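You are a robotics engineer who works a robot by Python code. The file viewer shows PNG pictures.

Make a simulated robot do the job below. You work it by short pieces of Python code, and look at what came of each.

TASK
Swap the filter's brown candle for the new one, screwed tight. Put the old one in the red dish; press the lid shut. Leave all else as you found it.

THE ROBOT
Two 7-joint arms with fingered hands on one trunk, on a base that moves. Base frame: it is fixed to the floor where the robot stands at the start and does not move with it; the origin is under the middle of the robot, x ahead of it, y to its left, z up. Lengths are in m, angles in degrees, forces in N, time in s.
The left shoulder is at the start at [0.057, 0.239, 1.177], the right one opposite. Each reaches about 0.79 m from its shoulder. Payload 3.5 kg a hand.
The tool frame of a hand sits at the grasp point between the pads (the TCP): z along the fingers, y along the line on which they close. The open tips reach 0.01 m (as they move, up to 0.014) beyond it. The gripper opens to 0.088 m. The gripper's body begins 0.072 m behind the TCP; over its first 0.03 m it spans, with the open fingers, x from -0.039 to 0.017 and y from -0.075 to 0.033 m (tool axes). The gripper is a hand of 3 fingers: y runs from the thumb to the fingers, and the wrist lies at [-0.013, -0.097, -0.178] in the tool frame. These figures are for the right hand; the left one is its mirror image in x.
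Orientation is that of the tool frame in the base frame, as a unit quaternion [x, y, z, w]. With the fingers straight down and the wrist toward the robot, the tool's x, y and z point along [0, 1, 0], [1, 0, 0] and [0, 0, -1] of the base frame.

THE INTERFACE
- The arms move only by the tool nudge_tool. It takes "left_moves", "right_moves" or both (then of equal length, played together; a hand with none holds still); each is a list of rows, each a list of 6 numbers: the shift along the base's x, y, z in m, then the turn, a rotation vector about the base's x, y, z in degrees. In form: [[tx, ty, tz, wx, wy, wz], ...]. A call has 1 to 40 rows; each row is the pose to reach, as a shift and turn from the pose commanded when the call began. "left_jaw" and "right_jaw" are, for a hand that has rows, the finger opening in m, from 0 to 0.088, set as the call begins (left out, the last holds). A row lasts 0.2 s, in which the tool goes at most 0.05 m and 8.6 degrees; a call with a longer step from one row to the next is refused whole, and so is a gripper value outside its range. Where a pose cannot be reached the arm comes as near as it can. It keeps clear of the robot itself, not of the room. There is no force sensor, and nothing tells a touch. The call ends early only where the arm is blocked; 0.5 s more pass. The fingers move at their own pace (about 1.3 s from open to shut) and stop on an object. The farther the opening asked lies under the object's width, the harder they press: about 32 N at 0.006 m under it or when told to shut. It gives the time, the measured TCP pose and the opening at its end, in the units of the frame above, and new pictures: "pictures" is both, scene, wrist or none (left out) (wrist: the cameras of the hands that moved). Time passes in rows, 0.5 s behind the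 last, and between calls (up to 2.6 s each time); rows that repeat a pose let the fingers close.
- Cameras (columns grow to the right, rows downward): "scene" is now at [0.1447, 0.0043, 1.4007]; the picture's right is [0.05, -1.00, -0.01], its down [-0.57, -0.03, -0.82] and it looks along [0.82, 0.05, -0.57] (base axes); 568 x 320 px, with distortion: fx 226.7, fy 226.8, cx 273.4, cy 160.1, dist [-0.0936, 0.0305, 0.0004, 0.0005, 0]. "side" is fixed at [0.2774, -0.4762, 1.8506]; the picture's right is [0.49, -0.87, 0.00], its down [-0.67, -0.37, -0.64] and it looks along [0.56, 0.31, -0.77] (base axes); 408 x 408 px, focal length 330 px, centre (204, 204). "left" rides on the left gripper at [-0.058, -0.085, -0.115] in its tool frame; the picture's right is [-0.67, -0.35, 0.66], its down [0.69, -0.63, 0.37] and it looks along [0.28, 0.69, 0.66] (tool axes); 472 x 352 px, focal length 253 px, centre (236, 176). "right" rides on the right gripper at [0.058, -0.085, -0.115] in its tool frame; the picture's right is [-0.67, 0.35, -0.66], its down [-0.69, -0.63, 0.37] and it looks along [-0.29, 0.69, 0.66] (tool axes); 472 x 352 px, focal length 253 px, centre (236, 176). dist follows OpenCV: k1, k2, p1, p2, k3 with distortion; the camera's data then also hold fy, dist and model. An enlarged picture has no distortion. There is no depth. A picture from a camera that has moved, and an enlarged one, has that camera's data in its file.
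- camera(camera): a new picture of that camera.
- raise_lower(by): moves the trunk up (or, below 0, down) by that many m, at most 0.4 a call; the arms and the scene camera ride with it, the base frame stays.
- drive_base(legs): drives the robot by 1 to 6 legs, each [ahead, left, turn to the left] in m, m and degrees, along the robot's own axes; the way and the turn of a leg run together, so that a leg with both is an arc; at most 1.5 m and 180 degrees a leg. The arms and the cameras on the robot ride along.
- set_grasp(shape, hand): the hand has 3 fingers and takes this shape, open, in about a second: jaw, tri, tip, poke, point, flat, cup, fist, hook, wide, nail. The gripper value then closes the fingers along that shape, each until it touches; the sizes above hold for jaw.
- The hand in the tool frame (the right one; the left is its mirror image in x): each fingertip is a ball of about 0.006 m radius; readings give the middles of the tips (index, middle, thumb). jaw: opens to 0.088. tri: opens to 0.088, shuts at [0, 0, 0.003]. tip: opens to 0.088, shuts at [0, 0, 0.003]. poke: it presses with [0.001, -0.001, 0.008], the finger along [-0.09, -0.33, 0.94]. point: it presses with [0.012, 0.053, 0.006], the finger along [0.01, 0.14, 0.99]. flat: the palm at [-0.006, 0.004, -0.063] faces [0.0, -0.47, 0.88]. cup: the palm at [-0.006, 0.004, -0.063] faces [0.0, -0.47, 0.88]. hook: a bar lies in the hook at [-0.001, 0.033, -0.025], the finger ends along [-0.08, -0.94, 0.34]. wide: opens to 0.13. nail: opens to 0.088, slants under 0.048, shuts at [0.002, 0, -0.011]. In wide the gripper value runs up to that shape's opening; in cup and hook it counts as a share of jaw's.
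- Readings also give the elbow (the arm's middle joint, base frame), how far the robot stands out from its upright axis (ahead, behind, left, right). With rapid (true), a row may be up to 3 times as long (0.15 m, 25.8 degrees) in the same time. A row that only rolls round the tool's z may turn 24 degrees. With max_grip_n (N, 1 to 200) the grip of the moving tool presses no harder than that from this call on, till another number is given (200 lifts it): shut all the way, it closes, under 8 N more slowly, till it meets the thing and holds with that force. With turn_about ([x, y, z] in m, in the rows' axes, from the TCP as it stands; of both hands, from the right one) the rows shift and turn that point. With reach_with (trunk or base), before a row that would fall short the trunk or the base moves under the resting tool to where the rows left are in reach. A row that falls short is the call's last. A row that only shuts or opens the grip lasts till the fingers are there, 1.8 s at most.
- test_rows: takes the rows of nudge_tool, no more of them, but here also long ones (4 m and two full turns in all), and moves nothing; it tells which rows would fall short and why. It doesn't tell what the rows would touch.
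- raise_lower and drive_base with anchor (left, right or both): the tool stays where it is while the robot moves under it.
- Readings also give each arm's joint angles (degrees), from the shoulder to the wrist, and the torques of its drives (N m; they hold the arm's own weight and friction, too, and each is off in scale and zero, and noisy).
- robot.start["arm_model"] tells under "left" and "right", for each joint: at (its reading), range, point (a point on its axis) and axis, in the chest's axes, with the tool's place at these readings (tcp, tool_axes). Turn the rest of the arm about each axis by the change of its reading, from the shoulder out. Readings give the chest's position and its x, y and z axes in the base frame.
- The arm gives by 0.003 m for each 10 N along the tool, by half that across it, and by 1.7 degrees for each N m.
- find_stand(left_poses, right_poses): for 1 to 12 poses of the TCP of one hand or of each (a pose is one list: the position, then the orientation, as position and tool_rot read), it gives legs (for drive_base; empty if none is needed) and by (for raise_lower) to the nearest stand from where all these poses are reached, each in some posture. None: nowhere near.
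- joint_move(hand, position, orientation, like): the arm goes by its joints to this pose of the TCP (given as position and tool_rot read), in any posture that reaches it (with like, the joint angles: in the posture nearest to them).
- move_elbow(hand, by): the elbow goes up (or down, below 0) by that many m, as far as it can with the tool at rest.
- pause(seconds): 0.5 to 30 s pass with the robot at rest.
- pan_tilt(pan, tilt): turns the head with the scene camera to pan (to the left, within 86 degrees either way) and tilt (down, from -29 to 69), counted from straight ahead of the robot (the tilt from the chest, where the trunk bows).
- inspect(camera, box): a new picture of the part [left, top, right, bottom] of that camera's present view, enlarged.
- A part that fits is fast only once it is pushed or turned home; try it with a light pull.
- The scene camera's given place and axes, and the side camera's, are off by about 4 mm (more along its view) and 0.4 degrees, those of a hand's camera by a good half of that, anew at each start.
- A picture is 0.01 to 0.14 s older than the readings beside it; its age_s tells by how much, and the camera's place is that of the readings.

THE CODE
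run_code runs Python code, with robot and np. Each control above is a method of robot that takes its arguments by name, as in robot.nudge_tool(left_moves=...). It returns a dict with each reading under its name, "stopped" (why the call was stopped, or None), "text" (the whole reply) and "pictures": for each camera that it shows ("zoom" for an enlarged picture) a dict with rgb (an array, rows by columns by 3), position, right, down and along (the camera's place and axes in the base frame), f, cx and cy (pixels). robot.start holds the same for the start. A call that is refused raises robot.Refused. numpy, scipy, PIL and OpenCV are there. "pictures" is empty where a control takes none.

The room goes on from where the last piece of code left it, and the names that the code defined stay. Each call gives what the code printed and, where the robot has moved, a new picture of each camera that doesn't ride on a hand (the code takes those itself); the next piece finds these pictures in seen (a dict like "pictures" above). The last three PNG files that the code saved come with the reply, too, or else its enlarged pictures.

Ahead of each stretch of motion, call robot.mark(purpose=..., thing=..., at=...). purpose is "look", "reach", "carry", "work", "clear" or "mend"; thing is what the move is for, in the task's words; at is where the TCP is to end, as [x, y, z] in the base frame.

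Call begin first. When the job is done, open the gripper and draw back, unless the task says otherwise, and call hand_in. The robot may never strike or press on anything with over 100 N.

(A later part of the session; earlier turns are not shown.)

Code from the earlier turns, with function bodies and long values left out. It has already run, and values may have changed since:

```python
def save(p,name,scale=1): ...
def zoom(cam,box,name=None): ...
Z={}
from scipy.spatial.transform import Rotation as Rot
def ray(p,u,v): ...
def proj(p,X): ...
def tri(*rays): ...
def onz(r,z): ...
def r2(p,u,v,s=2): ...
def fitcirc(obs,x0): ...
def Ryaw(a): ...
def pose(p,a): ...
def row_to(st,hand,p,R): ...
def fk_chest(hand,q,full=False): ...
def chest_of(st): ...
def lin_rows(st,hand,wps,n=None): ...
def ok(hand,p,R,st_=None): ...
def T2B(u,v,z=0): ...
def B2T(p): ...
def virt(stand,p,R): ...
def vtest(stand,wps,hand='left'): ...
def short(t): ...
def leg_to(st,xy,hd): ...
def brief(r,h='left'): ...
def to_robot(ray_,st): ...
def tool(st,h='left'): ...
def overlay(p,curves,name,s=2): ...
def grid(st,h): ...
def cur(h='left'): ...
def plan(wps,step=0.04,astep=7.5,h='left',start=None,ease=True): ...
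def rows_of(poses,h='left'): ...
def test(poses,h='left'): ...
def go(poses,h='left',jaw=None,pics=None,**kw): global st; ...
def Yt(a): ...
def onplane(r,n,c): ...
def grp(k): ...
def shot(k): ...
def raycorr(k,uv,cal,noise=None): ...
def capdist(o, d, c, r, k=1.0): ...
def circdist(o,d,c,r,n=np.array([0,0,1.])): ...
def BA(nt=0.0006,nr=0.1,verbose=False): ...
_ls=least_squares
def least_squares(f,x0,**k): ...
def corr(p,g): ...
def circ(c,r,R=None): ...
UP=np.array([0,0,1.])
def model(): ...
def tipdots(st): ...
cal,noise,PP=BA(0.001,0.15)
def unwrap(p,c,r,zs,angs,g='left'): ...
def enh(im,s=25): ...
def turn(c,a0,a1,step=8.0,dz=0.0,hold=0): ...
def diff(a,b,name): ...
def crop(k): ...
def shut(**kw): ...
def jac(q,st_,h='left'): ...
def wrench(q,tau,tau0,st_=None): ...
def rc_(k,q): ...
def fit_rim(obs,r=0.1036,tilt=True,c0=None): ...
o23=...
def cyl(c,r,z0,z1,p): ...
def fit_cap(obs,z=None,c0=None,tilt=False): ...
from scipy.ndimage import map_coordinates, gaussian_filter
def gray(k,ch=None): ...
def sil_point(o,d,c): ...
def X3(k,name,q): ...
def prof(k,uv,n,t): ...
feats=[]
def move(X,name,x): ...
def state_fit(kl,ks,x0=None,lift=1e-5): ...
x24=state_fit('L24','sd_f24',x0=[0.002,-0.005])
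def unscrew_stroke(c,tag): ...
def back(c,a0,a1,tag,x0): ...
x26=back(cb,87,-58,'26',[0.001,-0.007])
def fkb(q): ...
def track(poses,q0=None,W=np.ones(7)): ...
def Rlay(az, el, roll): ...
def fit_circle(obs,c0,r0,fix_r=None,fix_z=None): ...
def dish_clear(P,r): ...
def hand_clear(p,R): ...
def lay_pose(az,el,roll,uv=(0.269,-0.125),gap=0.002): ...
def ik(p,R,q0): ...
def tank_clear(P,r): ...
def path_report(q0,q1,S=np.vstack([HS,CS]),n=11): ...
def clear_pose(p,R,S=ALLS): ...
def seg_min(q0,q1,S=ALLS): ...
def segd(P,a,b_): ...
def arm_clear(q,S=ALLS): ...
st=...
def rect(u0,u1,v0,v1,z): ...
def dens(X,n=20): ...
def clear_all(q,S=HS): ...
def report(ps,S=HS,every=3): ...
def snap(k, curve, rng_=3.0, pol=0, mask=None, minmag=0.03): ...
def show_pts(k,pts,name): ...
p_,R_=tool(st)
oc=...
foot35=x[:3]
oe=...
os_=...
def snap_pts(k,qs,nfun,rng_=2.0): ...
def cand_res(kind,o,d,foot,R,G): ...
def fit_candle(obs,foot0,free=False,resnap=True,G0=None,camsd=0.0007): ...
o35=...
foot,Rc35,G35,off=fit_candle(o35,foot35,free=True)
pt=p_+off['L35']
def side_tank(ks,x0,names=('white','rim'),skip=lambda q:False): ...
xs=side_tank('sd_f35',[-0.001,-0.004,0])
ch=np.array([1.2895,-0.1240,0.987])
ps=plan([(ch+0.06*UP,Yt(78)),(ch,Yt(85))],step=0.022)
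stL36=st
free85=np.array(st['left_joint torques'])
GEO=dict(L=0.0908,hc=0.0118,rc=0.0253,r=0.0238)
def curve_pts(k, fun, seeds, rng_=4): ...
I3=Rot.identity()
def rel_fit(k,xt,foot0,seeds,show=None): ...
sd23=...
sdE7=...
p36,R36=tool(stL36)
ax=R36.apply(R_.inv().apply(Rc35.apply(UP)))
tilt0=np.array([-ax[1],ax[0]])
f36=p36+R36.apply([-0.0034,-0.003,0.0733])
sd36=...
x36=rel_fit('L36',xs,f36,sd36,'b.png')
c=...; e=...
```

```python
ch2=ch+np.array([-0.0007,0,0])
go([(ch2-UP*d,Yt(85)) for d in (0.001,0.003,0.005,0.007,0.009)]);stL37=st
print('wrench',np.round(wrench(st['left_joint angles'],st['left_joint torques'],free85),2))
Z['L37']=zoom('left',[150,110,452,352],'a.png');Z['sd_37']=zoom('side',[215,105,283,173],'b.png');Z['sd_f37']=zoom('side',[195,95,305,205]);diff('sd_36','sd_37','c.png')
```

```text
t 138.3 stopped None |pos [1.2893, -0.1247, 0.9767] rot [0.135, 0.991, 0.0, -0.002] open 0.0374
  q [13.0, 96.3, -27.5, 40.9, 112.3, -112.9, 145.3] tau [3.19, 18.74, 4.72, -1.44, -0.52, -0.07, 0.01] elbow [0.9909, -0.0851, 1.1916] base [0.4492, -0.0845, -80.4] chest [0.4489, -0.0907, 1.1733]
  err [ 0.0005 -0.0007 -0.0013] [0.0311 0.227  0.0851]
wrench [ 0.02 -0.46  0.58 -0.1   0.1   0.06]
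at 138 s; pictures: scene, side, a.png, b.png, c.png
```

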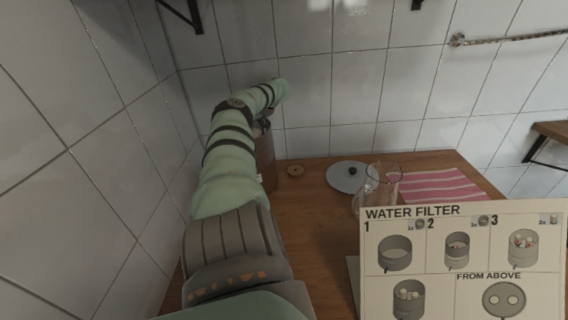

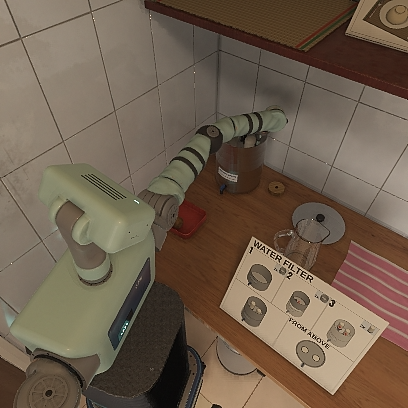

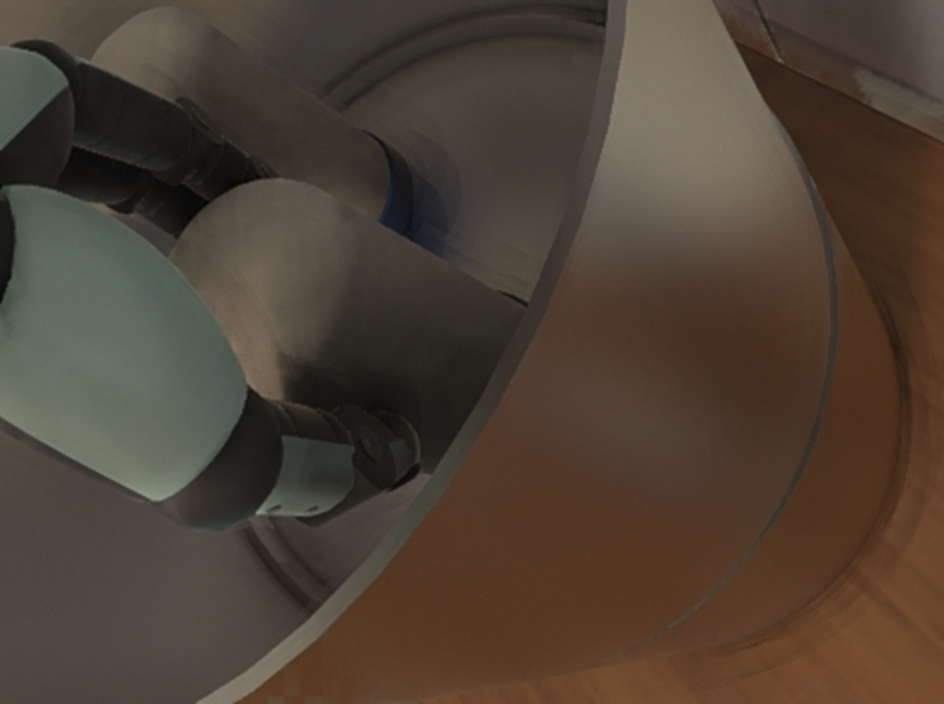

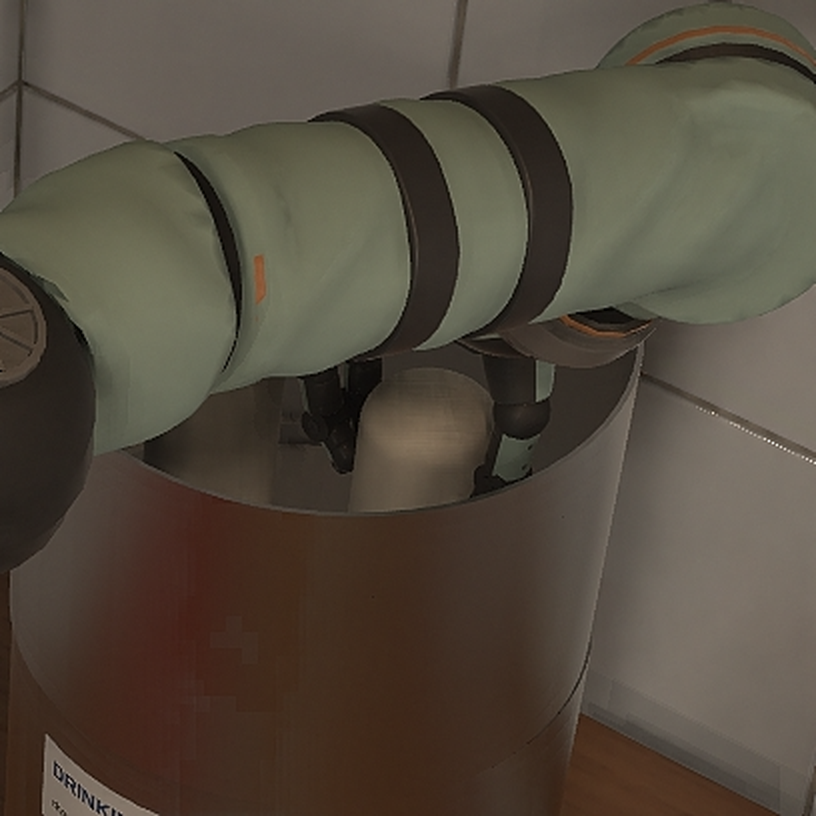

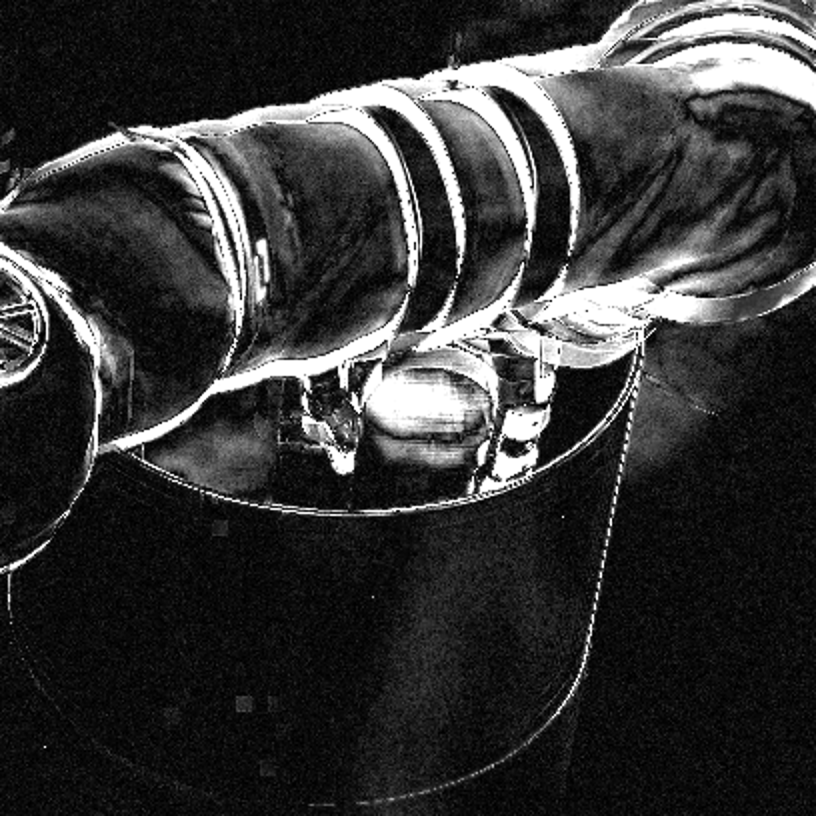

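```python
axis=ch2-UP*0.009+np.array([0,-0.0012,0])
def screw(c,a0,a1,d0,d1,step=8.4,ecc=0.0):
    ps=turn(c,a0,a1,step);n=len(ps);out=[]
    for i,(p,R) in enumerate(ps):
        out.append((p+R.apply([0,ecc,0])-UP*(d0*min(1,(i+1)/2)+(d1-d0)*i/(n-1)),R))
    return out
robot.mark(purpose='work',thing='new candle',at=list(map(float,axis)))
ps=screw(axis,85,-58,0.002,0.003,7.5,0.0012);print(test(ps).split('\n')[0])
go(ps);stL38=st
Z['L38']=zoom('left',[150,110,452,352],'a.png');Z['sd_f38']=zoom('side',[195,95,305,205],'b.png')
```

```text
every row is in reach
t 143.5 stopped None |pos [1.2905, -0.1251, 0.9757] rot [0.983, 0.184, -0.002, -0.001] open 0.0366
  q [-16.7, 77.2, 55.8, 34.1, 117.1, -95.2, -31.4] tau [-0.96, 16.16, 3.26, 3.28, 0.94, 0.09, 0.06] elbow [0.9811, -0.0061, 1.1296] base [0.4492, -0.0845, -80.4] chest [0.4489, -0.0923, 1.1712]
  err [0.0013 0.0012 0.0007] [ 0.07    0.2465 -0.1959]
at 143 s; pictures: scene, side, a.png, b.png
```

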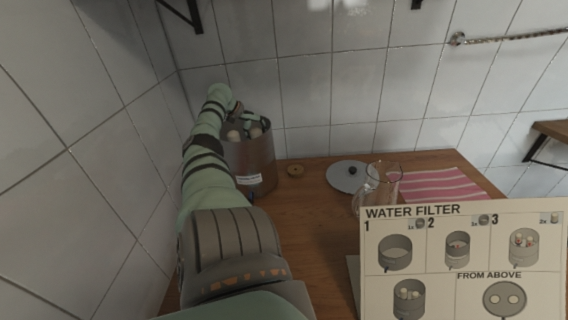

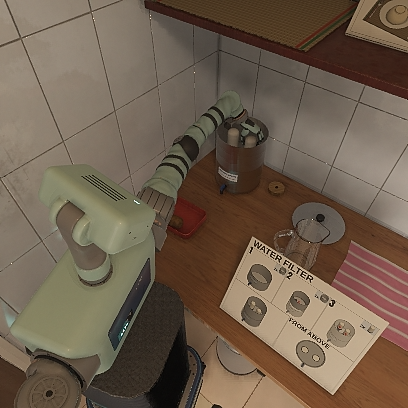

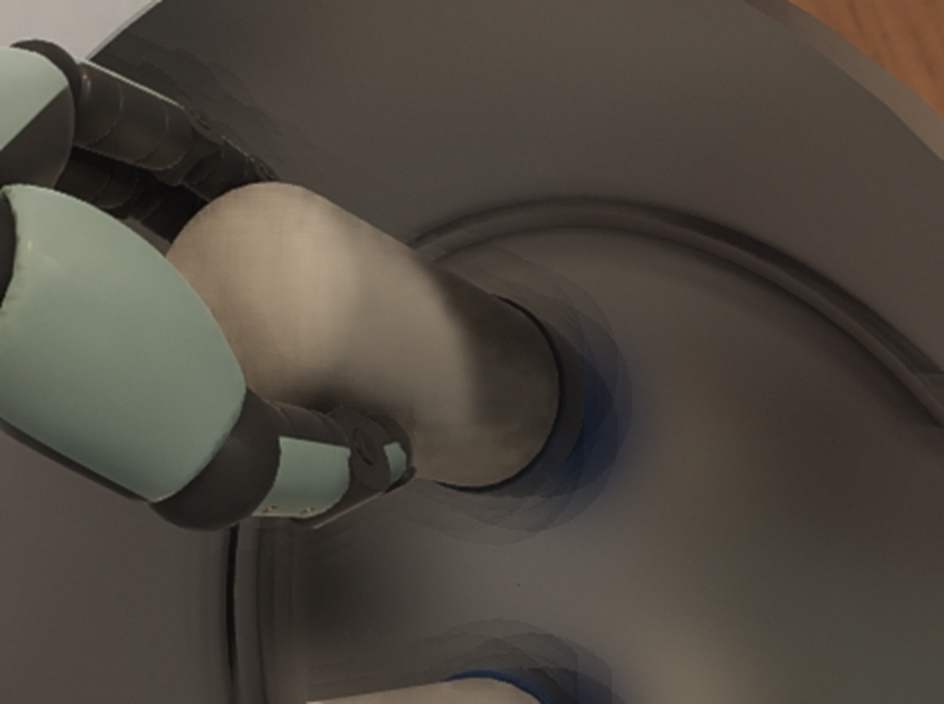

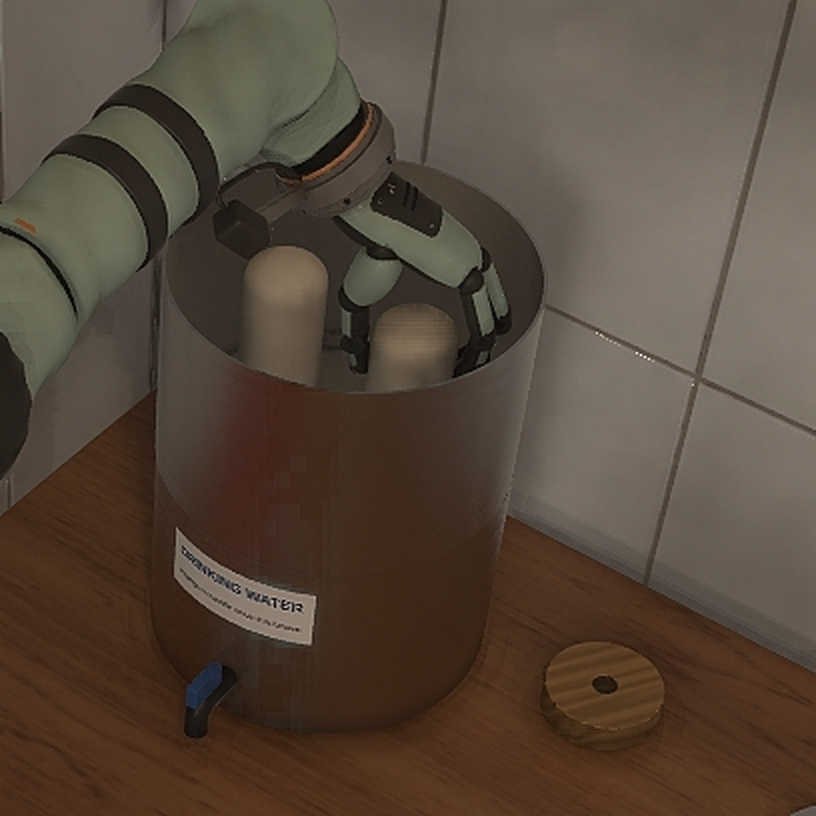

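```python
def edge_t(k,uv,n,rr):
    t=np.arange(-rr,rr+.01,.1);tg=np.array([-n[1],n[0]])
    pts=uv[None,None]+t[:,None,None]*n+np.arange(-2,3)[None,:,None]*tg
    v=np.stack([map_coordinates(Z[k]['rgb'][...,c].astype(float),[pts[...,1],pts[...,0]],order=1,mode='nearest').mean(1) for c in range(3)],1)
    m=gaussian_filter(np.linalg.norm(np.gradient(v,axis=0),axis=1),5);i=int(np.argmax(m))
    return t[i] if 0<i<len(t)-1 else None
REF={'left':'L4','side':'sd_f4'}
ET=[edge_t(REF[g],proj(corr(Z[REF[g]],g),X)[0],n,2) if name.startswith('brown') else None for g,name,X,n,P0 in feats]
def state_fit2(kl,ks,x0,h0=0.003,lift=1e-5):
    cams={'left':corr(Z[kl],'left'),'side':corr(Z[ks],'side')};key={'left':kl,'side':ks}
    def pr(g,name,X,x):
        X=move(X,name,x)
        if g=='left': o=cams[g]['position'];X=o+Rot.from_rotvec(x[9:12]).apply(X-o)+x[6:9]
        return proj(cams[g],X)[0]
    x=np.zeros(15);x[:3]=x0[:3];x[3]=h0
    for it,rng_ in enumerate((8,4,2.5)):
        obs=[]
        for (g,name,X,n,P0),e0 in zip(feats,ET):
            uv=pr(g,name,X,x)
            if name.startswith('brown'):
                if it==0 or e0 is None: continue
                t=edge_t(key[g],uv+n*e0,n,rng_)
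                if t is not None: obs.append((g,name,X,n,uv+n*t))
                continue
            rr=rng_*(2 if name=='rim' and g=='left' else 1);t=np.arange(-4-rr,4+rr+.01,.25);P=prof(key[g],uv,n,t)
            cc=np.array([np.sum(P[i:i+33]*P0)/(np.linalg.norm(P[i:i+33])*np.linalg.norm(P0)+1e-9) for i in range(len(t)-32)]);i=int(np.argmax(cc))
            if cc[i]>0.85 and 0<i<len(cc)-1: obs.append((g,name,X,n,uv+n*(t[i]+4+.25*0.5*(cc[i-1]-cc[i+1])/(cc[i-1]-2*cc[i]+cc[i+1]))))
        f=lambda x:np.r_[[(pr(g,name,X,x)-uv)@n/0.3 for g,name,X,n,uv in obs],x[6:9]/0.0015,x[9:12]/0.004,x[4:6]/0.05,x[12]/lift,x[13:15]/(lift*10),(x[3]-h0)/0.01]
        s=_ls(f,x,x_scale='jac',loss='soft_l1');x=s.x
    print(kl,len(obs),'tank mm',np.round(x[:2]*1e3,1),'yaw',np.round(np.degrees(x[2]),2),'rise mm %.2f'%(x[3]*1e3),'lean',np.round(np.degrees(x[4:6]),2),'lift',np.round(x[12]*1e3,1),'rms %.2f'%np.std(s.fun),'axis',move(PP['brown'],'brown',x)[:2])
    return x
state_fit2('L26','sd_f26',x26,0.004);state_fit2('L11','sd_f11',[-0.001,-0.002,0],0.001)
x38=state_fit2('L38','sd_f38',xs,0.004)
```

```text
L26 51 tank mm [-0.  -6.5] yaw -0.89 rise mm 5.08 lean [-0.09 -0.12] lift 0.0 rms 1.05 axis [ 1.2911 -0.128 ]
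L11 51 tank mm [-1.3 -2.2] yaw -0.33 rise mm 1.44 lean [-0.17 -0.35] lift -0.0 rms 1.15 axis [ 1.2898 -0.1235]
L38 49 tank mm [-2.8 -5. ] yaw -2.32 rise mm 5.38 lean [-0.51 -0.53] lift -0.0 rms 0.98 axis [ 1.2866 -0.1255]
at 143 s; pictures: none, as the robot has not moved
```

```python
tau_push=np.array(st['left_joint torques']);c0=cur()[0]
go([(c0+UP*d,Yt(-58)) for d in (0.002,0.004,0.006)])
print('wrench vs push',np.round(wrench(st['left_joint angles'],st['left_joint torques'],tau_push),2))
Z['L39']=zoom('left',[150,110,452,352],'a.png');Z['sd_f39']=zoom('side',[195,95,305,205],'b.png');diff('sd_f38','sd_f39','c.png')
x39=state_fit2('L39','sd_f39',x38,0.006,lift=0.002)
```

```text
t 144.4 stopped None |pos [1.2906, -0.1266, 0.976] rot [0.983, 0.185, -0.002, -0.001] open 0.0363
  q [-17.6, 77.0, 56.3, 35.4, 117.2, -95.3, -30.3] tau [-0.09, 20.86, 6.73, 4.09, 1.82, 0.73, 0.1] elbow [0.9791, -0.0069, 1.131] base [0.4491, -0.0845, -80.4] chest [0.4517, -0.0911, 1.171]
  err [ 0.0014 -0.0003 -0.005 ] [ 0.07    0.2464 -0.0833]
wrench vs push [-0.35  4.24 11.68 -0.59  0.   -0.13]
L39 46 tank mm [-3.3 -5.3] yaw -2.56 rise mm 5.15 lean [-0.35 -0.24] lift 0.2 rms 0.93 axis [ 1.2863 -0.1259]
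at 144 s; pictures: scene, side, a.png, b.png, c.png
```

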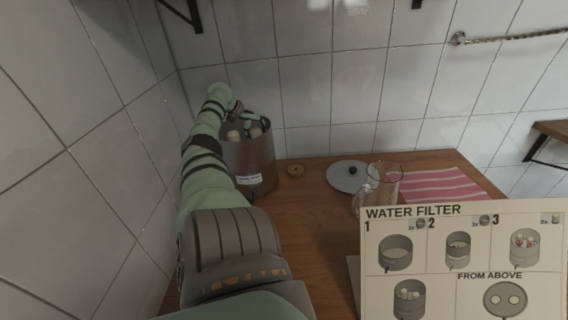

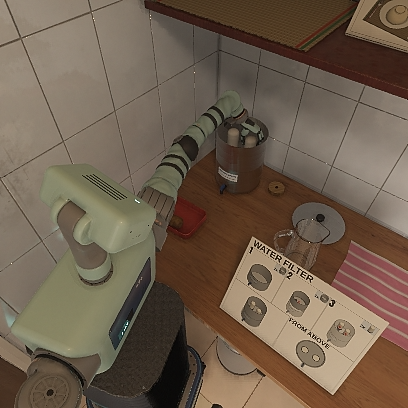

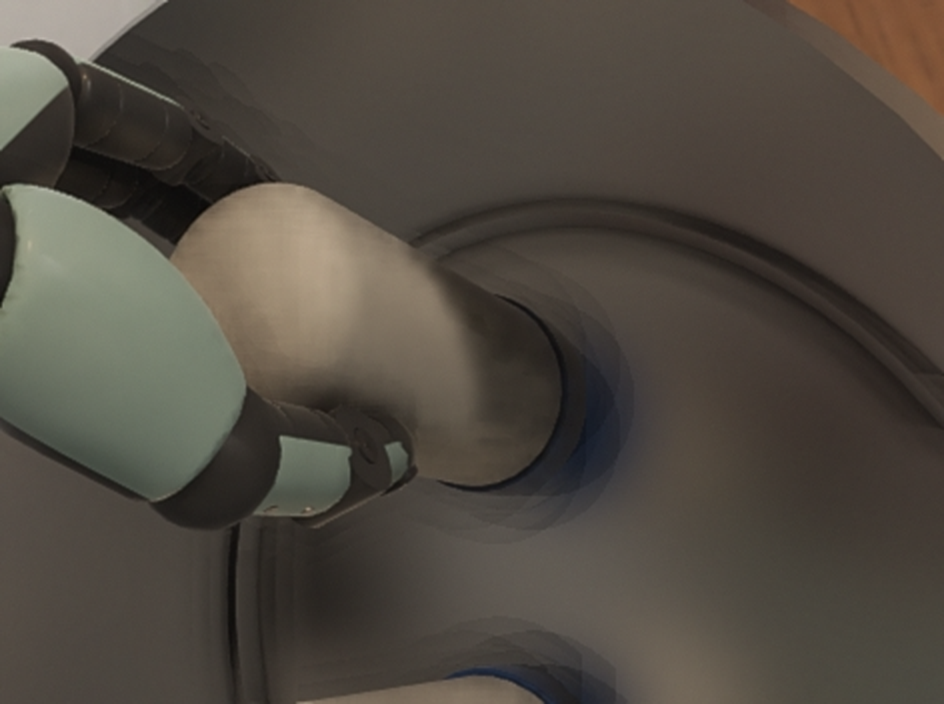

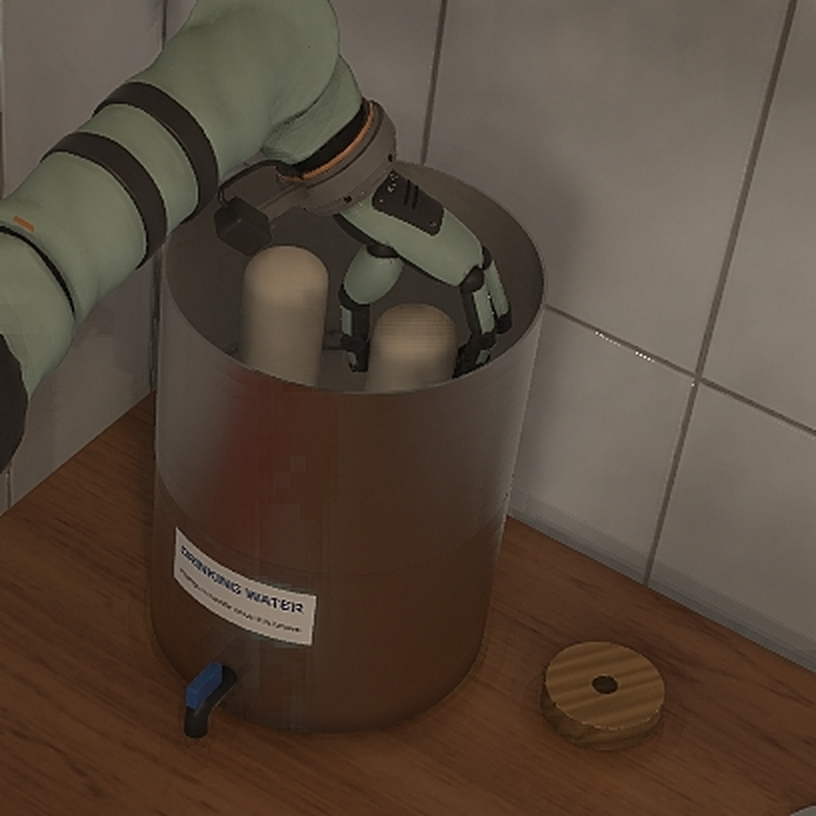

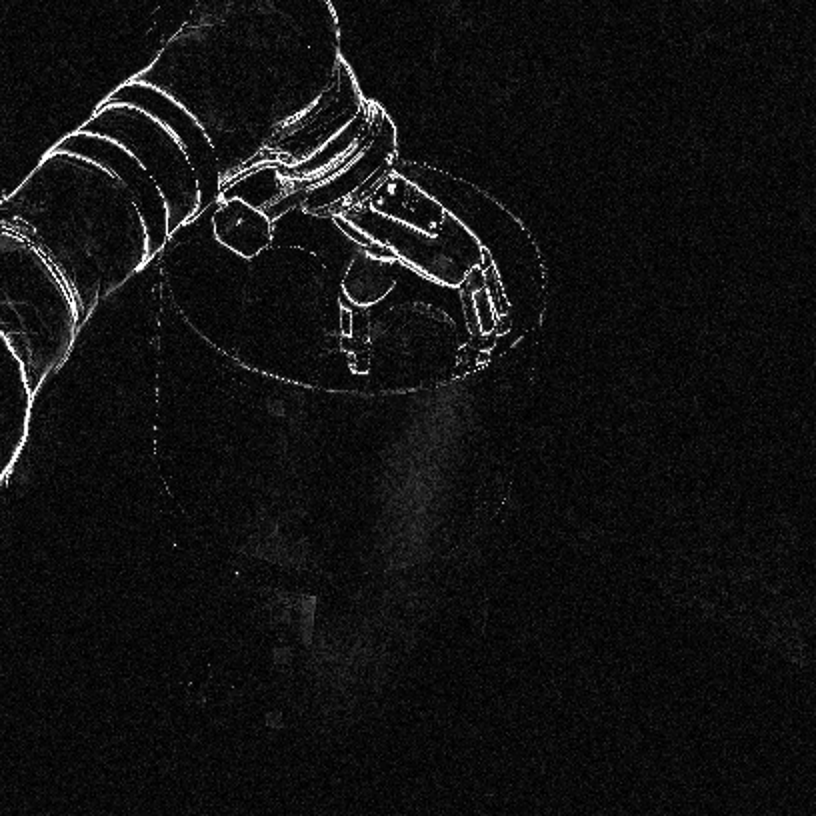

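```python
def screw_stroke(xprev,tag,a0=87,a1=-58,push=0.002,measure=True):
    c=np.r_[move(PP['brown'],'white',xprev)[:2],0.9735+xprev[3]]
    c0=cur()[0];a_now=np.degrees((cur()[1]*Yt(0).inv()).as_rotvec()[2])
    go([cur()],jaw=0.061,max_grip_n=200)
    if st['left_opening']<0.055: go([cur()]*2)
    ps=turn(c,a_now,a0,8.4);ps=[(p+(c0-c)*max(0,1-(i+1)/5),R) for i,(p,R) in enumerate(ps)]
    t=test(ps+turn(c,a0,a1,12))
    if 'every row' not in t: print(t);return None
    go(ps);shut()
    go(screw(c,a0,a1,push,push+0.0007))
    Z['L'+tag]=zoom('left',[150,110,452,352],'a.png');Z['sd_f'+tag]=zoom('side',[195,95,305,205],'b.png')
    if measure: return state_fit2('L'+tag,'sd_f'+tag,xprev,xprev[3]-0.0007)
x39[3]=0.005
x40=screw_stroke(x39,'40')
x41=screw_stroke(x40,'41')
```

```text
t 145.8 stopped None |pos [1.2885, -0.1266, 0.9798] rot [0.983, 0.185, -0.001, -0.002] open 0.061
  q [-17.2, 77.4, 56.2, 34.6, 117.3, -95.6, -30.5] tau [-0.35, 16.51, 3.44, 2.47, 0.55, 0.26, 0.0] elbow [0.978, -0.0088, 1.1319] base [0.4492, -0.0845, -80.4] chest [0.4495, -0.0908, 1.1722]
  err [-0.0007 -0.0003 -0.0012] [ 0.2039  0.1551 -0.0833]
t 150.0 stopped None |pos [1.287, -0.1283, 0.9782] rot [0.12, 0.993, -0.002, -0.005] open 0.0611
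  q [10.9, 91.3, -10.3, 38.9, 103.1, -122.2, 148.8] tau [2.55, 18.08, 4.65, -0.02, -0.47, -0.01, 0.03] elbow [0.9934, -0.0849, 1.1713] base [0.4492, -0.0845, -80.4] chest [0.45, -0.091, 1.1719]
  err [ 0.0003 -0.0018 -0.0003] [-0.1597  0.5959 -0.1811]
t 151.7 stopped None |pos [1.2872, -0.1267, 0.9782] rot [0.122, 0.992, -0.001, -0.004] open 0.0349
  q [10.6, 91.3, -10.2, 39.1, 103.0, -122.1, 148.7] tau [3.1, 17.72, 4.78, -0.31, -0.15, 0.09, -0.04] elbow [0.9934, -0.0849, 1.1713] base [0.4492, -0.0845, -80.4] chest [0.4499, -0.0918, 1.1721]
  err [ 0.0005 -0.0002 -0.0003] [-0.0595  0.469  -0.4225]
t 156.0 stopped None |pos [1.2887, -0.1247, 0.9775] rot [0.983, 0.185, 0.002, -0.001] open 0.0319
  q [-20.1, 76.8, 53.9, 36.9, 120.0, -92.4, -31.3] tau [-0.8, 15.18, 2.81, 3.33, 1.46, -0.29, 0.2] elbow [0.978, 0.0028, 1.1352] base [0.4492, -0.0845, -80.4] chest [0.4515, -0.0901, 1.1751]
  err [0.002  0.0018 0.0017] [ 0.1551 -0.2039 -0.0833]
L40 49 tank mm [-2.7 -6.2] yaw -2.26 rise mm 3.91 lean [-0.19 -0.39] lift 0.0 rms 1.10 axis [ 1.2869 -0.1273]
t 157.4 stopped None |pos [1.2867, -0.1275, 0.9769] rot [0.983, 0.184, -0.002, -0.002] open 0.061
  q [-19.8, 76.7, 53.6, 36.9, 120.0, -92.7, -31.1] tau [-0.49, 16.09, 3.75, 2.26, 0.57, 0.26, 0.01] elbow [0.9764, 0.0029, 1.1322] base [0.4491, -0.0845, -80.4] chest [0.4486, -0.09, 1.1755]
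  err [ 0.     -0.001   0.0011] [ 0.1826  0.2677 -0.1959]
t 161.7 stopped None |pos [1.2876, -0.1276, 0.9777] rot [0.118, 0.993, -0.004, -0.002] open 0.0607
  q [12.5, 90.4, -11.3, 37.9, 101.7, -121.6, 148.4] tau [3.0, 17.37, 4.07, -0.15, -0.45, -0.13, 0.0] elbow [0.9933, -0.0914, 1.1715] base [0.4492, -0.0845, -80.4] chest [0.45, -0.0905, 1.1754]
  err [0.     0.     0.0003] [-0.428   0.2818  0.0464]
t 163.3 stopped None |pos [1.2879, -0.1276, 0.9772] rot [0.12, 0.993, -0.002, -0.002] open 0.0339
  q [12.4, 90.4, -11.3, 38.0, 101.6, -121.5, 148.3] tau [2.35, 18.23, 4.29, 0.16, -0.27, 0.0, 0.04] elbow [0.9933, -0.0914, 1.1715] base [0.4492, -0.0845, -80.4] chest [0.4502, -0.0903, 1.1754]
  err [ 0.0003  0.     -0.0002] [-0.2004  0.2546 -0.1811]
t 167.5 stopped None |pos [1.2895, -0.1264, 0.9762] rot [0.983, 0.185, 0.003, 0.001] open 0.0313
  q [-19.5, 76.9, 54.3, 36.7, 119.3, -92.5, -31.3] tau [0.99, 15.33, 2.44, 3.46, 2.18, -0.09, 0.21] elbow [0.9775, 0.0002, 1.1318] base [0.4492, -0.0845, -80.4] chest [0.4504, -0.0894, 1.1733]
  err [0.0019 0.0012 0.0015] [-0.0488 -0.359  -0.0833]
L41 49 tank mm [-2.7 -6.8] yaw -3.31 rise mm 3.21 lean [0.   0.11] lift 0.0 rms 1.20 axis [ 1.287  -0.1281]
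at 167 s; pictures: scene, side, a.png, b.png
```

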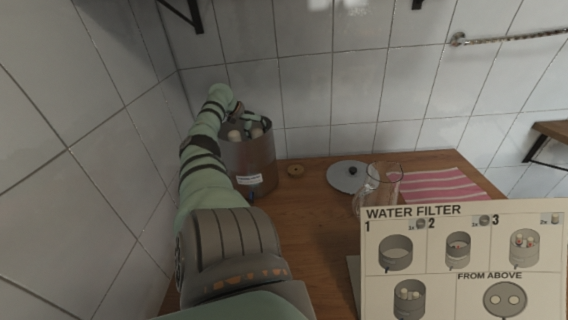

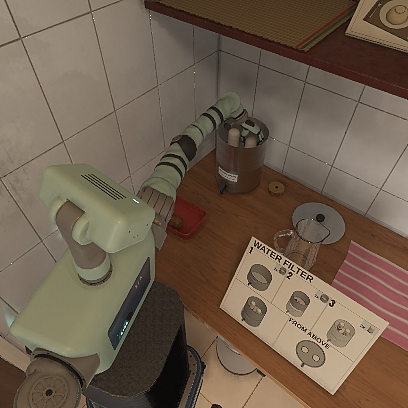

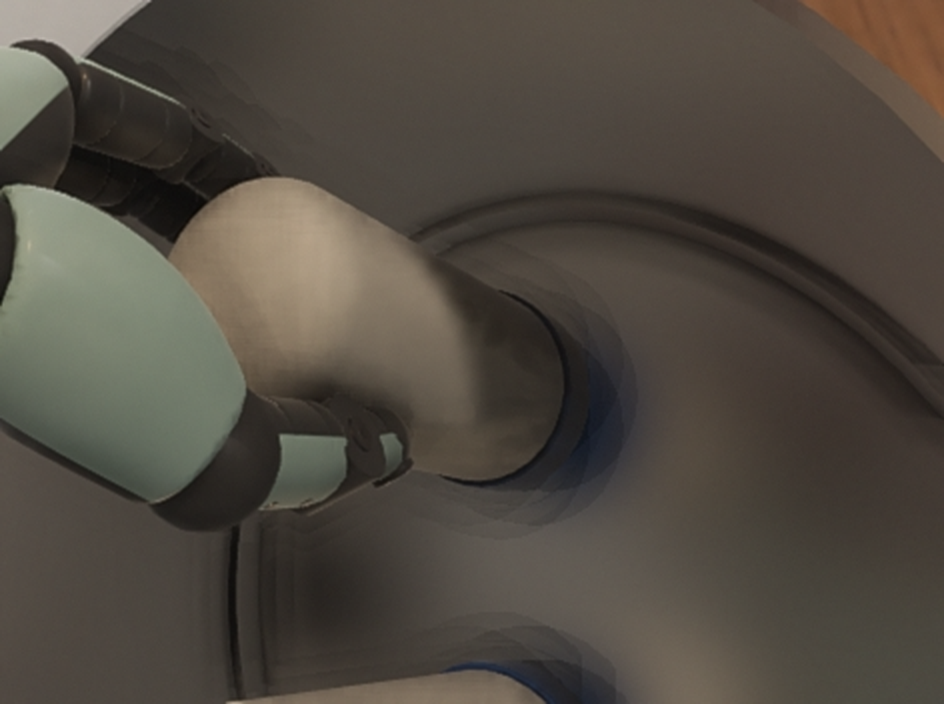

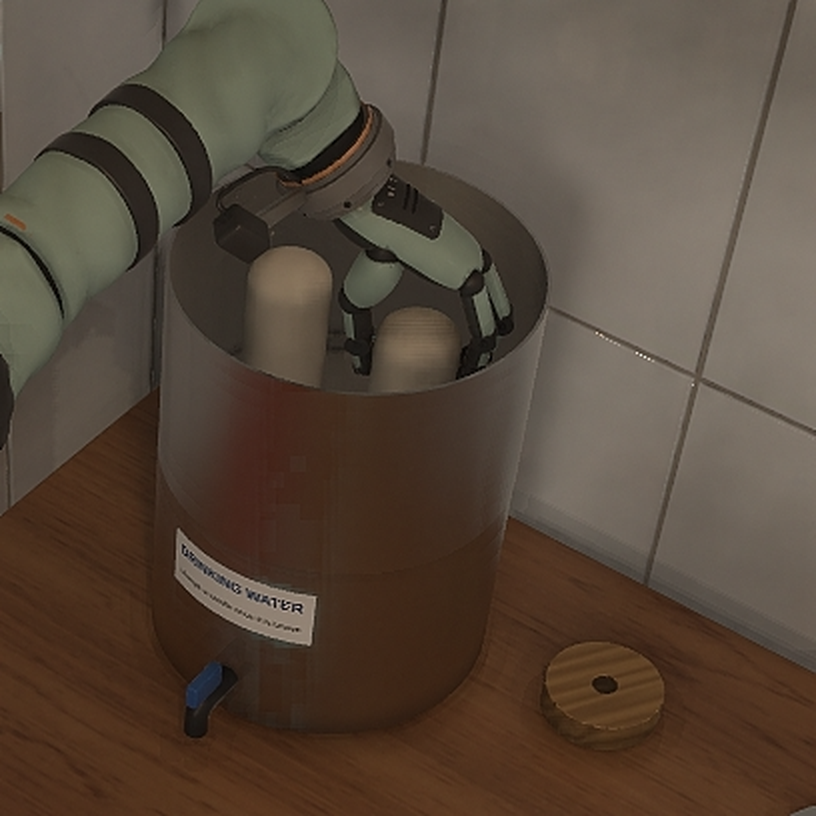

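```python
x42=screw_stroke(x41,'42')
x43=screw_stroke(x42,'43') if abs(np.degrees(x42[2]-x41[2]))<4 else None
x44=screw_stroke(x43,'44') if abs(np.degrees(x43[2]-x42[2]))<4 else None
```

```text
t 169.0 stopped None |pos [1.2876, -0.128, 0.9743] rot [0.983, 0.185, -0.001, -0.001] open 0.063
  q [-19.1, 76.9, 53.8, 36.3, 119.5, -93.0, -31.0] tau [-0.84, 17.04, 3.86, 2.63, 0.61, 0.26, 0.01] elbow [0.9756, -0.0024, 1.1289] base [0.4491, -0.0845, -80.4] chest [0.4494, -0.0913, 1.1729]
  err [ 0.     -0.0004 -0.0004] [ 0.0913  0.1338 -0.0833]
t 173.3 stopped None |pos [1.2858, -0.1282, 0.9775] rot [0.119, 0.993, -0.004, -0.003] open 0.0616
  q [11.7, 92.0, -14.1, 39.1, 105.1, -120.5, 148.7] tau [2.78, 17.9, 4.14, -0.25, -0.48, -0.06, -0.01] elbow [0.9951, -0.0855, 1.1756] base [0.4492, -0.0845, -80.4] chest [0.4486, -0.0917, 1.1739]
  err [-0.001  -0.0001  0.0008] [-0.4144  0.3956 -0.0673]
t 175.0 stopped None |pos [1.2864, -0.128, 0.9777] rot [0.121, 0.993, -0.003, -0.003] open 0.0345
  q [11.9, 91.9, -14.2, 38.8, 104.8, -120.3, 148.3] tau [2.75, 18.5, 4.31, -0.56, -0.29, -0.02, -0.02] elbow [0.995, -0.0903, 1.1749] base [0.4492, -0.0845, -80.4] chest [0.4487, -0.0914, 1.1739]
  err [-0.0004  0.0001  0.001 ] [-0.3005  0.3819 -0.2948]
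t 179.2 stopped None |pos [1.2902, -0.1277, 0.9751] rot [0.982, 0.187, 0.004, 0.0] open 0.0333
  q [-20.3, 76.5, 54.6, 37.9, 119.3, -92.2, -30.6] tau [-0.11, 13.27, 1.27, 2.72, 1.53, -0.59, 0.19] elbow [0.9771, 0.0013, 1.1288] base [0.4492, -0.0845, -80.4] chest [0.4513, -0.0897, 1.1731]
  err [0.0034 0.0004 0.0011] [ 0.0851 -0.4506  0.1632]
L42 46 tank mm [-2.8 -8.4] yaw -3.91 rise mm 2.62 lean [-0.13 -0.08] lift 0.0 rms 1.29 axis [ 1.2861 -0.1293]
t 180.6 stopped None |pos [1.2873, -0.1285, 0.9739] rot [0.982, 0.187, 0.001, 0.0] open 0.0611
  q [-20.0, 76.2, 54.3, 38.0, 119.3, -92.4, -30.4] tau [-0.57, 16.16, 3.96, 2.76, 0.52, 0.25, 0.02] elbow [0.9772, 0.0015, 1.1257] base [0.4491, -0.0845, -80.4] chest [0.4494, -0.0919, 1.1716]
  err [ 0.0005 -0.0004 -0.0001] [ 0.0213 -0.1126  0.1632]
t 184.9 stopped None |pos [1.2856, -0.1308, 0.9766] rot [0.12, 0.993, 0.0, 0.0] open 0.0609
  q [12.4, 91.5, -14.2, 39.1, 104.0, -120.7, 149.2] tau [2.39, 17.64, 3.92, -0.25, -0.45, 0.0, -0.04] elbow [0.9916, -0.0925, 1.1742] base [0.4492, -0.0845, -80.4] chest [0.4482, -0.0922, 1.1752]
  err [-0.0007 -0.0012  0.0005] [ 0.      0.     -0.1811]
t 186.5 stopped None |pos [1.2857, -0.1307, 0.9762] rot [0.121, 0.993, -0.002, -0.001] open 0.0351
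  q [12.3, 91.5, -14.2, 39.3, 104.0, -120.5, 149.1] tau [2.98, 18.8, 4.85, -0.26, -0.3, 0.05, 0.02] elbow [0.9916, -0.0925, 1.1742] base [0.4491, -0.0845, -80.4] chest [0.4482, -0.0918, 1.1752]
  err [-0.0006 -0.0011  0.0001] [-0.2139  0.1409 -0.2948]
t 190.6 stopped None |pos [1.2899, -0.1263, 0.9757] rot [0.983, 0.186, 0.001, -0.001] open 0.0333
  q [-19.8, 77.1, 52.9, 36.7, 120.3, -91.9, -31.2] tau [0.24, 15.5, 3.86, 3.49, 1.58, 0.01, 0.19] elbow [0.9791, 0.0011, 1.133] base [0.4492, -0.0845, -80.4] chest [0.4513, -0.0899, 1.1728]
  err [0.0036 0.0033 0.0023] [ 0.1338 -0.0913  0.0293]
L43 46 tank mm [-2.5 -8.7] yaw -4.13 rise mm 1.87 lean [-0.07  0.01] lift 0.0 rms 1.22 axis [ 1.2864 -0.1298]
t 192.1 stopped None |pos [1.2867, -0.1284, 0.9736] rot [0.983, 0.185, -0.002, -0.002] open 0.0621
  q [-19.3, 77.1, 52.5, 36.4, 120.3, -92.2, -31.2] tau [-0.43, 15.97, 4.08, 2.35, 0.5, 0.25, 0.0] elbow [0.9775, -0.0024, 1.129] base [0.4491, -0.0845, -80.4] chest [0.4484, -0.0914, 1.1732]
  err [0.0004 0.0012 0.0002] [ 0.1826  0.2677 -0.0833]
t 196.5 stopped None |pos [1.2863, -0.131, 0.9754] rot [0.119, 0.993, -0.002, -0.002] open 0.0625
  q [12.4, 91.3, -13.3, 38.8, 103.7, -121.0, 149.0] tau [2.95, 17.13, 3.62, -0.55, -0.39, -0.05, 0.0] elbow [0.9941, -0.0883, 1.1704] base [0.4491, -0.0845, -80.4] chest [0.4485, -0.0919, 1.1728]
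  err [-0.0001 -0.0011  0.    ] [-0.2004  0.2547 -0.0673]
t 198.4 stopped None |pos [1.2859, -0.1308, 0.9757] rot [0.119, 0.993, -0.002, -0.001] open 0.0343
  q [12.1, 91.4, -13.2, 39.1, 103.8, -121.0, 149.2] tau [3.39, 17.55, 4.48, -0.18, -0.23, 0.17, 0.04] elbow [0.9918, -0.0902, 1.1732] base [0.4491, -0.0845, -80.4] chest [0.4483, -0.0918, 1.1727]
  err [-0.0005 -0.0009  0.0003] [-0.214   0.1409 -0.0673]
t 202.6 stopped None |pos [1.2903, -0.1277, 0.9739] rot [0.982, 0.188, 0.003, 0.0] open 0.0329
  q [-20.6, 76.7, 54.0, 37.7, 120.1, -91.7, -30.9] tau [-0.48, 14.84, 3.01, 3.17, 1.53, -0.34, 0.17] elbow [0.9755, 0.0029, 1.131] base [0.4492, -0.0845, -80.4] chest [0.4507, -0.0903, 1.1713]
  err [0.0039 0.0022 0.0012] [ 0.0638 -0.3379  0.2758]
L44 46 tank mm [-2.6 -8.8] yaw -4.03 rise mm 1.26 lean [-0.09 -0.12] lift 0.0 rms 1.19 axis [ 1.2862 -0.1298]
at 203 s; pictures: scene, side, a.png, b.png
```

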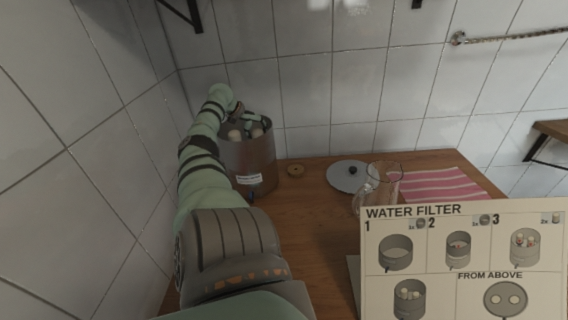

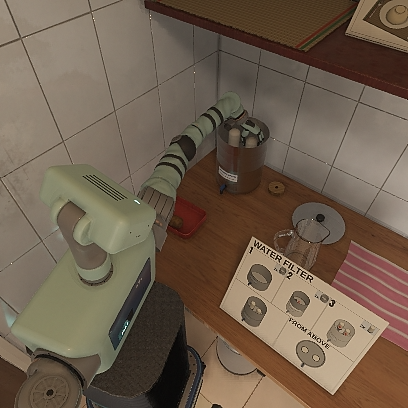

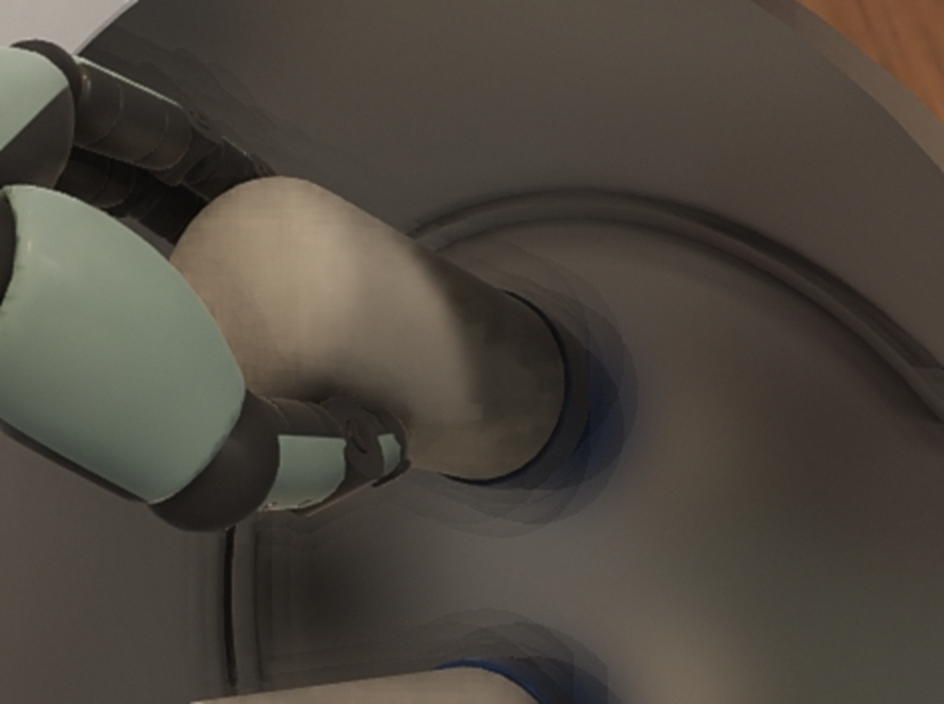

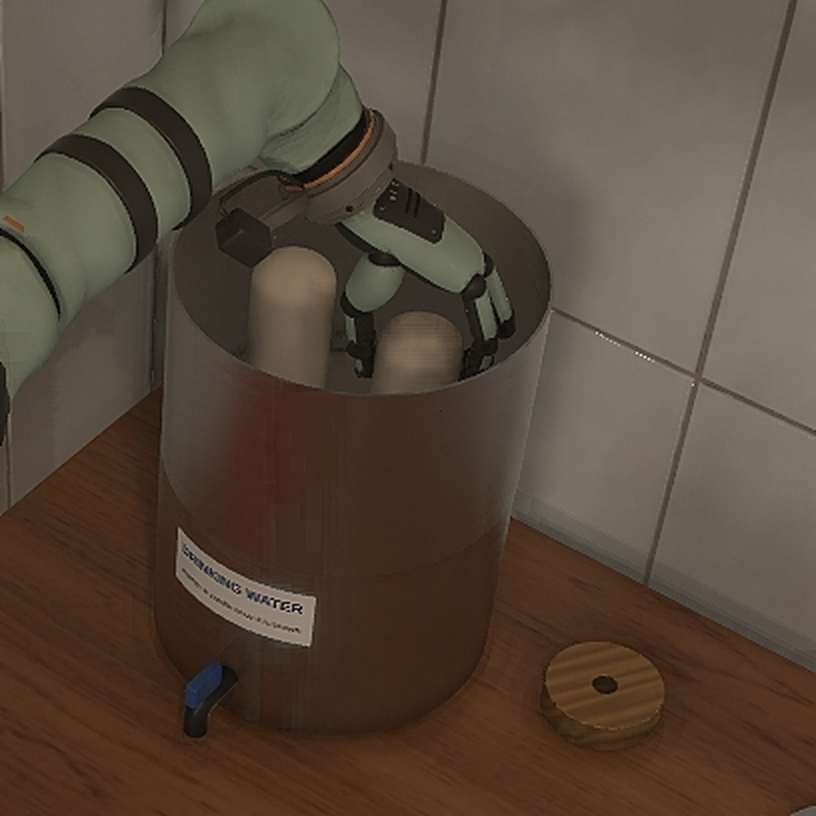

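```python
x45=screw_stroke(x44,'45')
```

```text
t 204.1 stopped None |pos [1.2873, -0.1302, 0.9734] rot [0.982, 0.187, 0.0, -0.002] open 0.0621
  q [-20.3, 76.5, 53.6, 37.8, 120.1, -92.0, -30.5] tau [-0.6, 16.23, 4.49, 2.37, 0.58, 0.22, 0.03] elbow [0.9766, 0.0012, 1.1289] base [0.4491, -0.0845, -80.4] chest [0.4491, -0.0925, 1.1713]
  err [ 0.0009 -0.0003  0.0007] [0.2253 0.0426 0.1632]
t 208.1 stopped None |pos [1.2866, -0.1299, 0.9742] rot [0.12, 0.993, -0.002, -0.003] open 0.0618
  q [11.6, 90.9, -11.9, 39.0, 103.1, -121.3, 149.0] tau [2.33, 18.1, 4.15, -0.08, -0.46, 0.0, -0.01] elbow [0.9947, -0.087, 1.169] base [0.4492, -0.0845, -80.4] chest [0.4497, -0.0913, 1.1742]
  err [ 0.0002  0.0001 -0.0006] [-0.1868  0.3684 -0.1811]
t 209.8 stopped None |pos [1.2856, -0.1296, 0.9747] rot [0.121, 0.993, -0.001, -0.002] open 0.0343
  q [11.1, 91.0, -11.7, 39.5, 103.2, -121.2, 149.2] tau [3.16, 17.81, 4.72, 0.05, -0.32, 0.1, -0.04] elbow [0.9944, -0.0873, 1.1721] base [0.4491, -0.0845, -80.4] chest [0.4494, -0.0912, 1.1747]
  err [-0.0008  0.0004 -0.0001] [-0.0866  0.2411 -0.2948]
t 214.1 stopped None |pos [1.2893, -0.1292, 0.973] rot [0.983, 0.184, 0.003, 0.0] open 0.0323
  q [-20.5, 76.7, 53.4, 37.8, 120.4, -91.6, -31.0] tau [-0.47, 13.91, 3.09, 3.38, 1.72, -0.29, 0.22] elbow [0.9786, 0.0031, 1.1326] base [0.4492, -0.0845, -80.4] chest [0.452, -0.0906, 1.1717]
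  err [0.0029 0.0008 0.0009] [ 0.0638 -0.3378 -0.1959]
L45 47 tank mm [-2.5 -9.1] yaw -3.84 rise mm 0.27 lean [-0.07 -0.09] lift 0.0 rms 1.13 axis [ 1.2864 -0.1302]
at 214 s; pictures: scene, side, a.png, b.png
```

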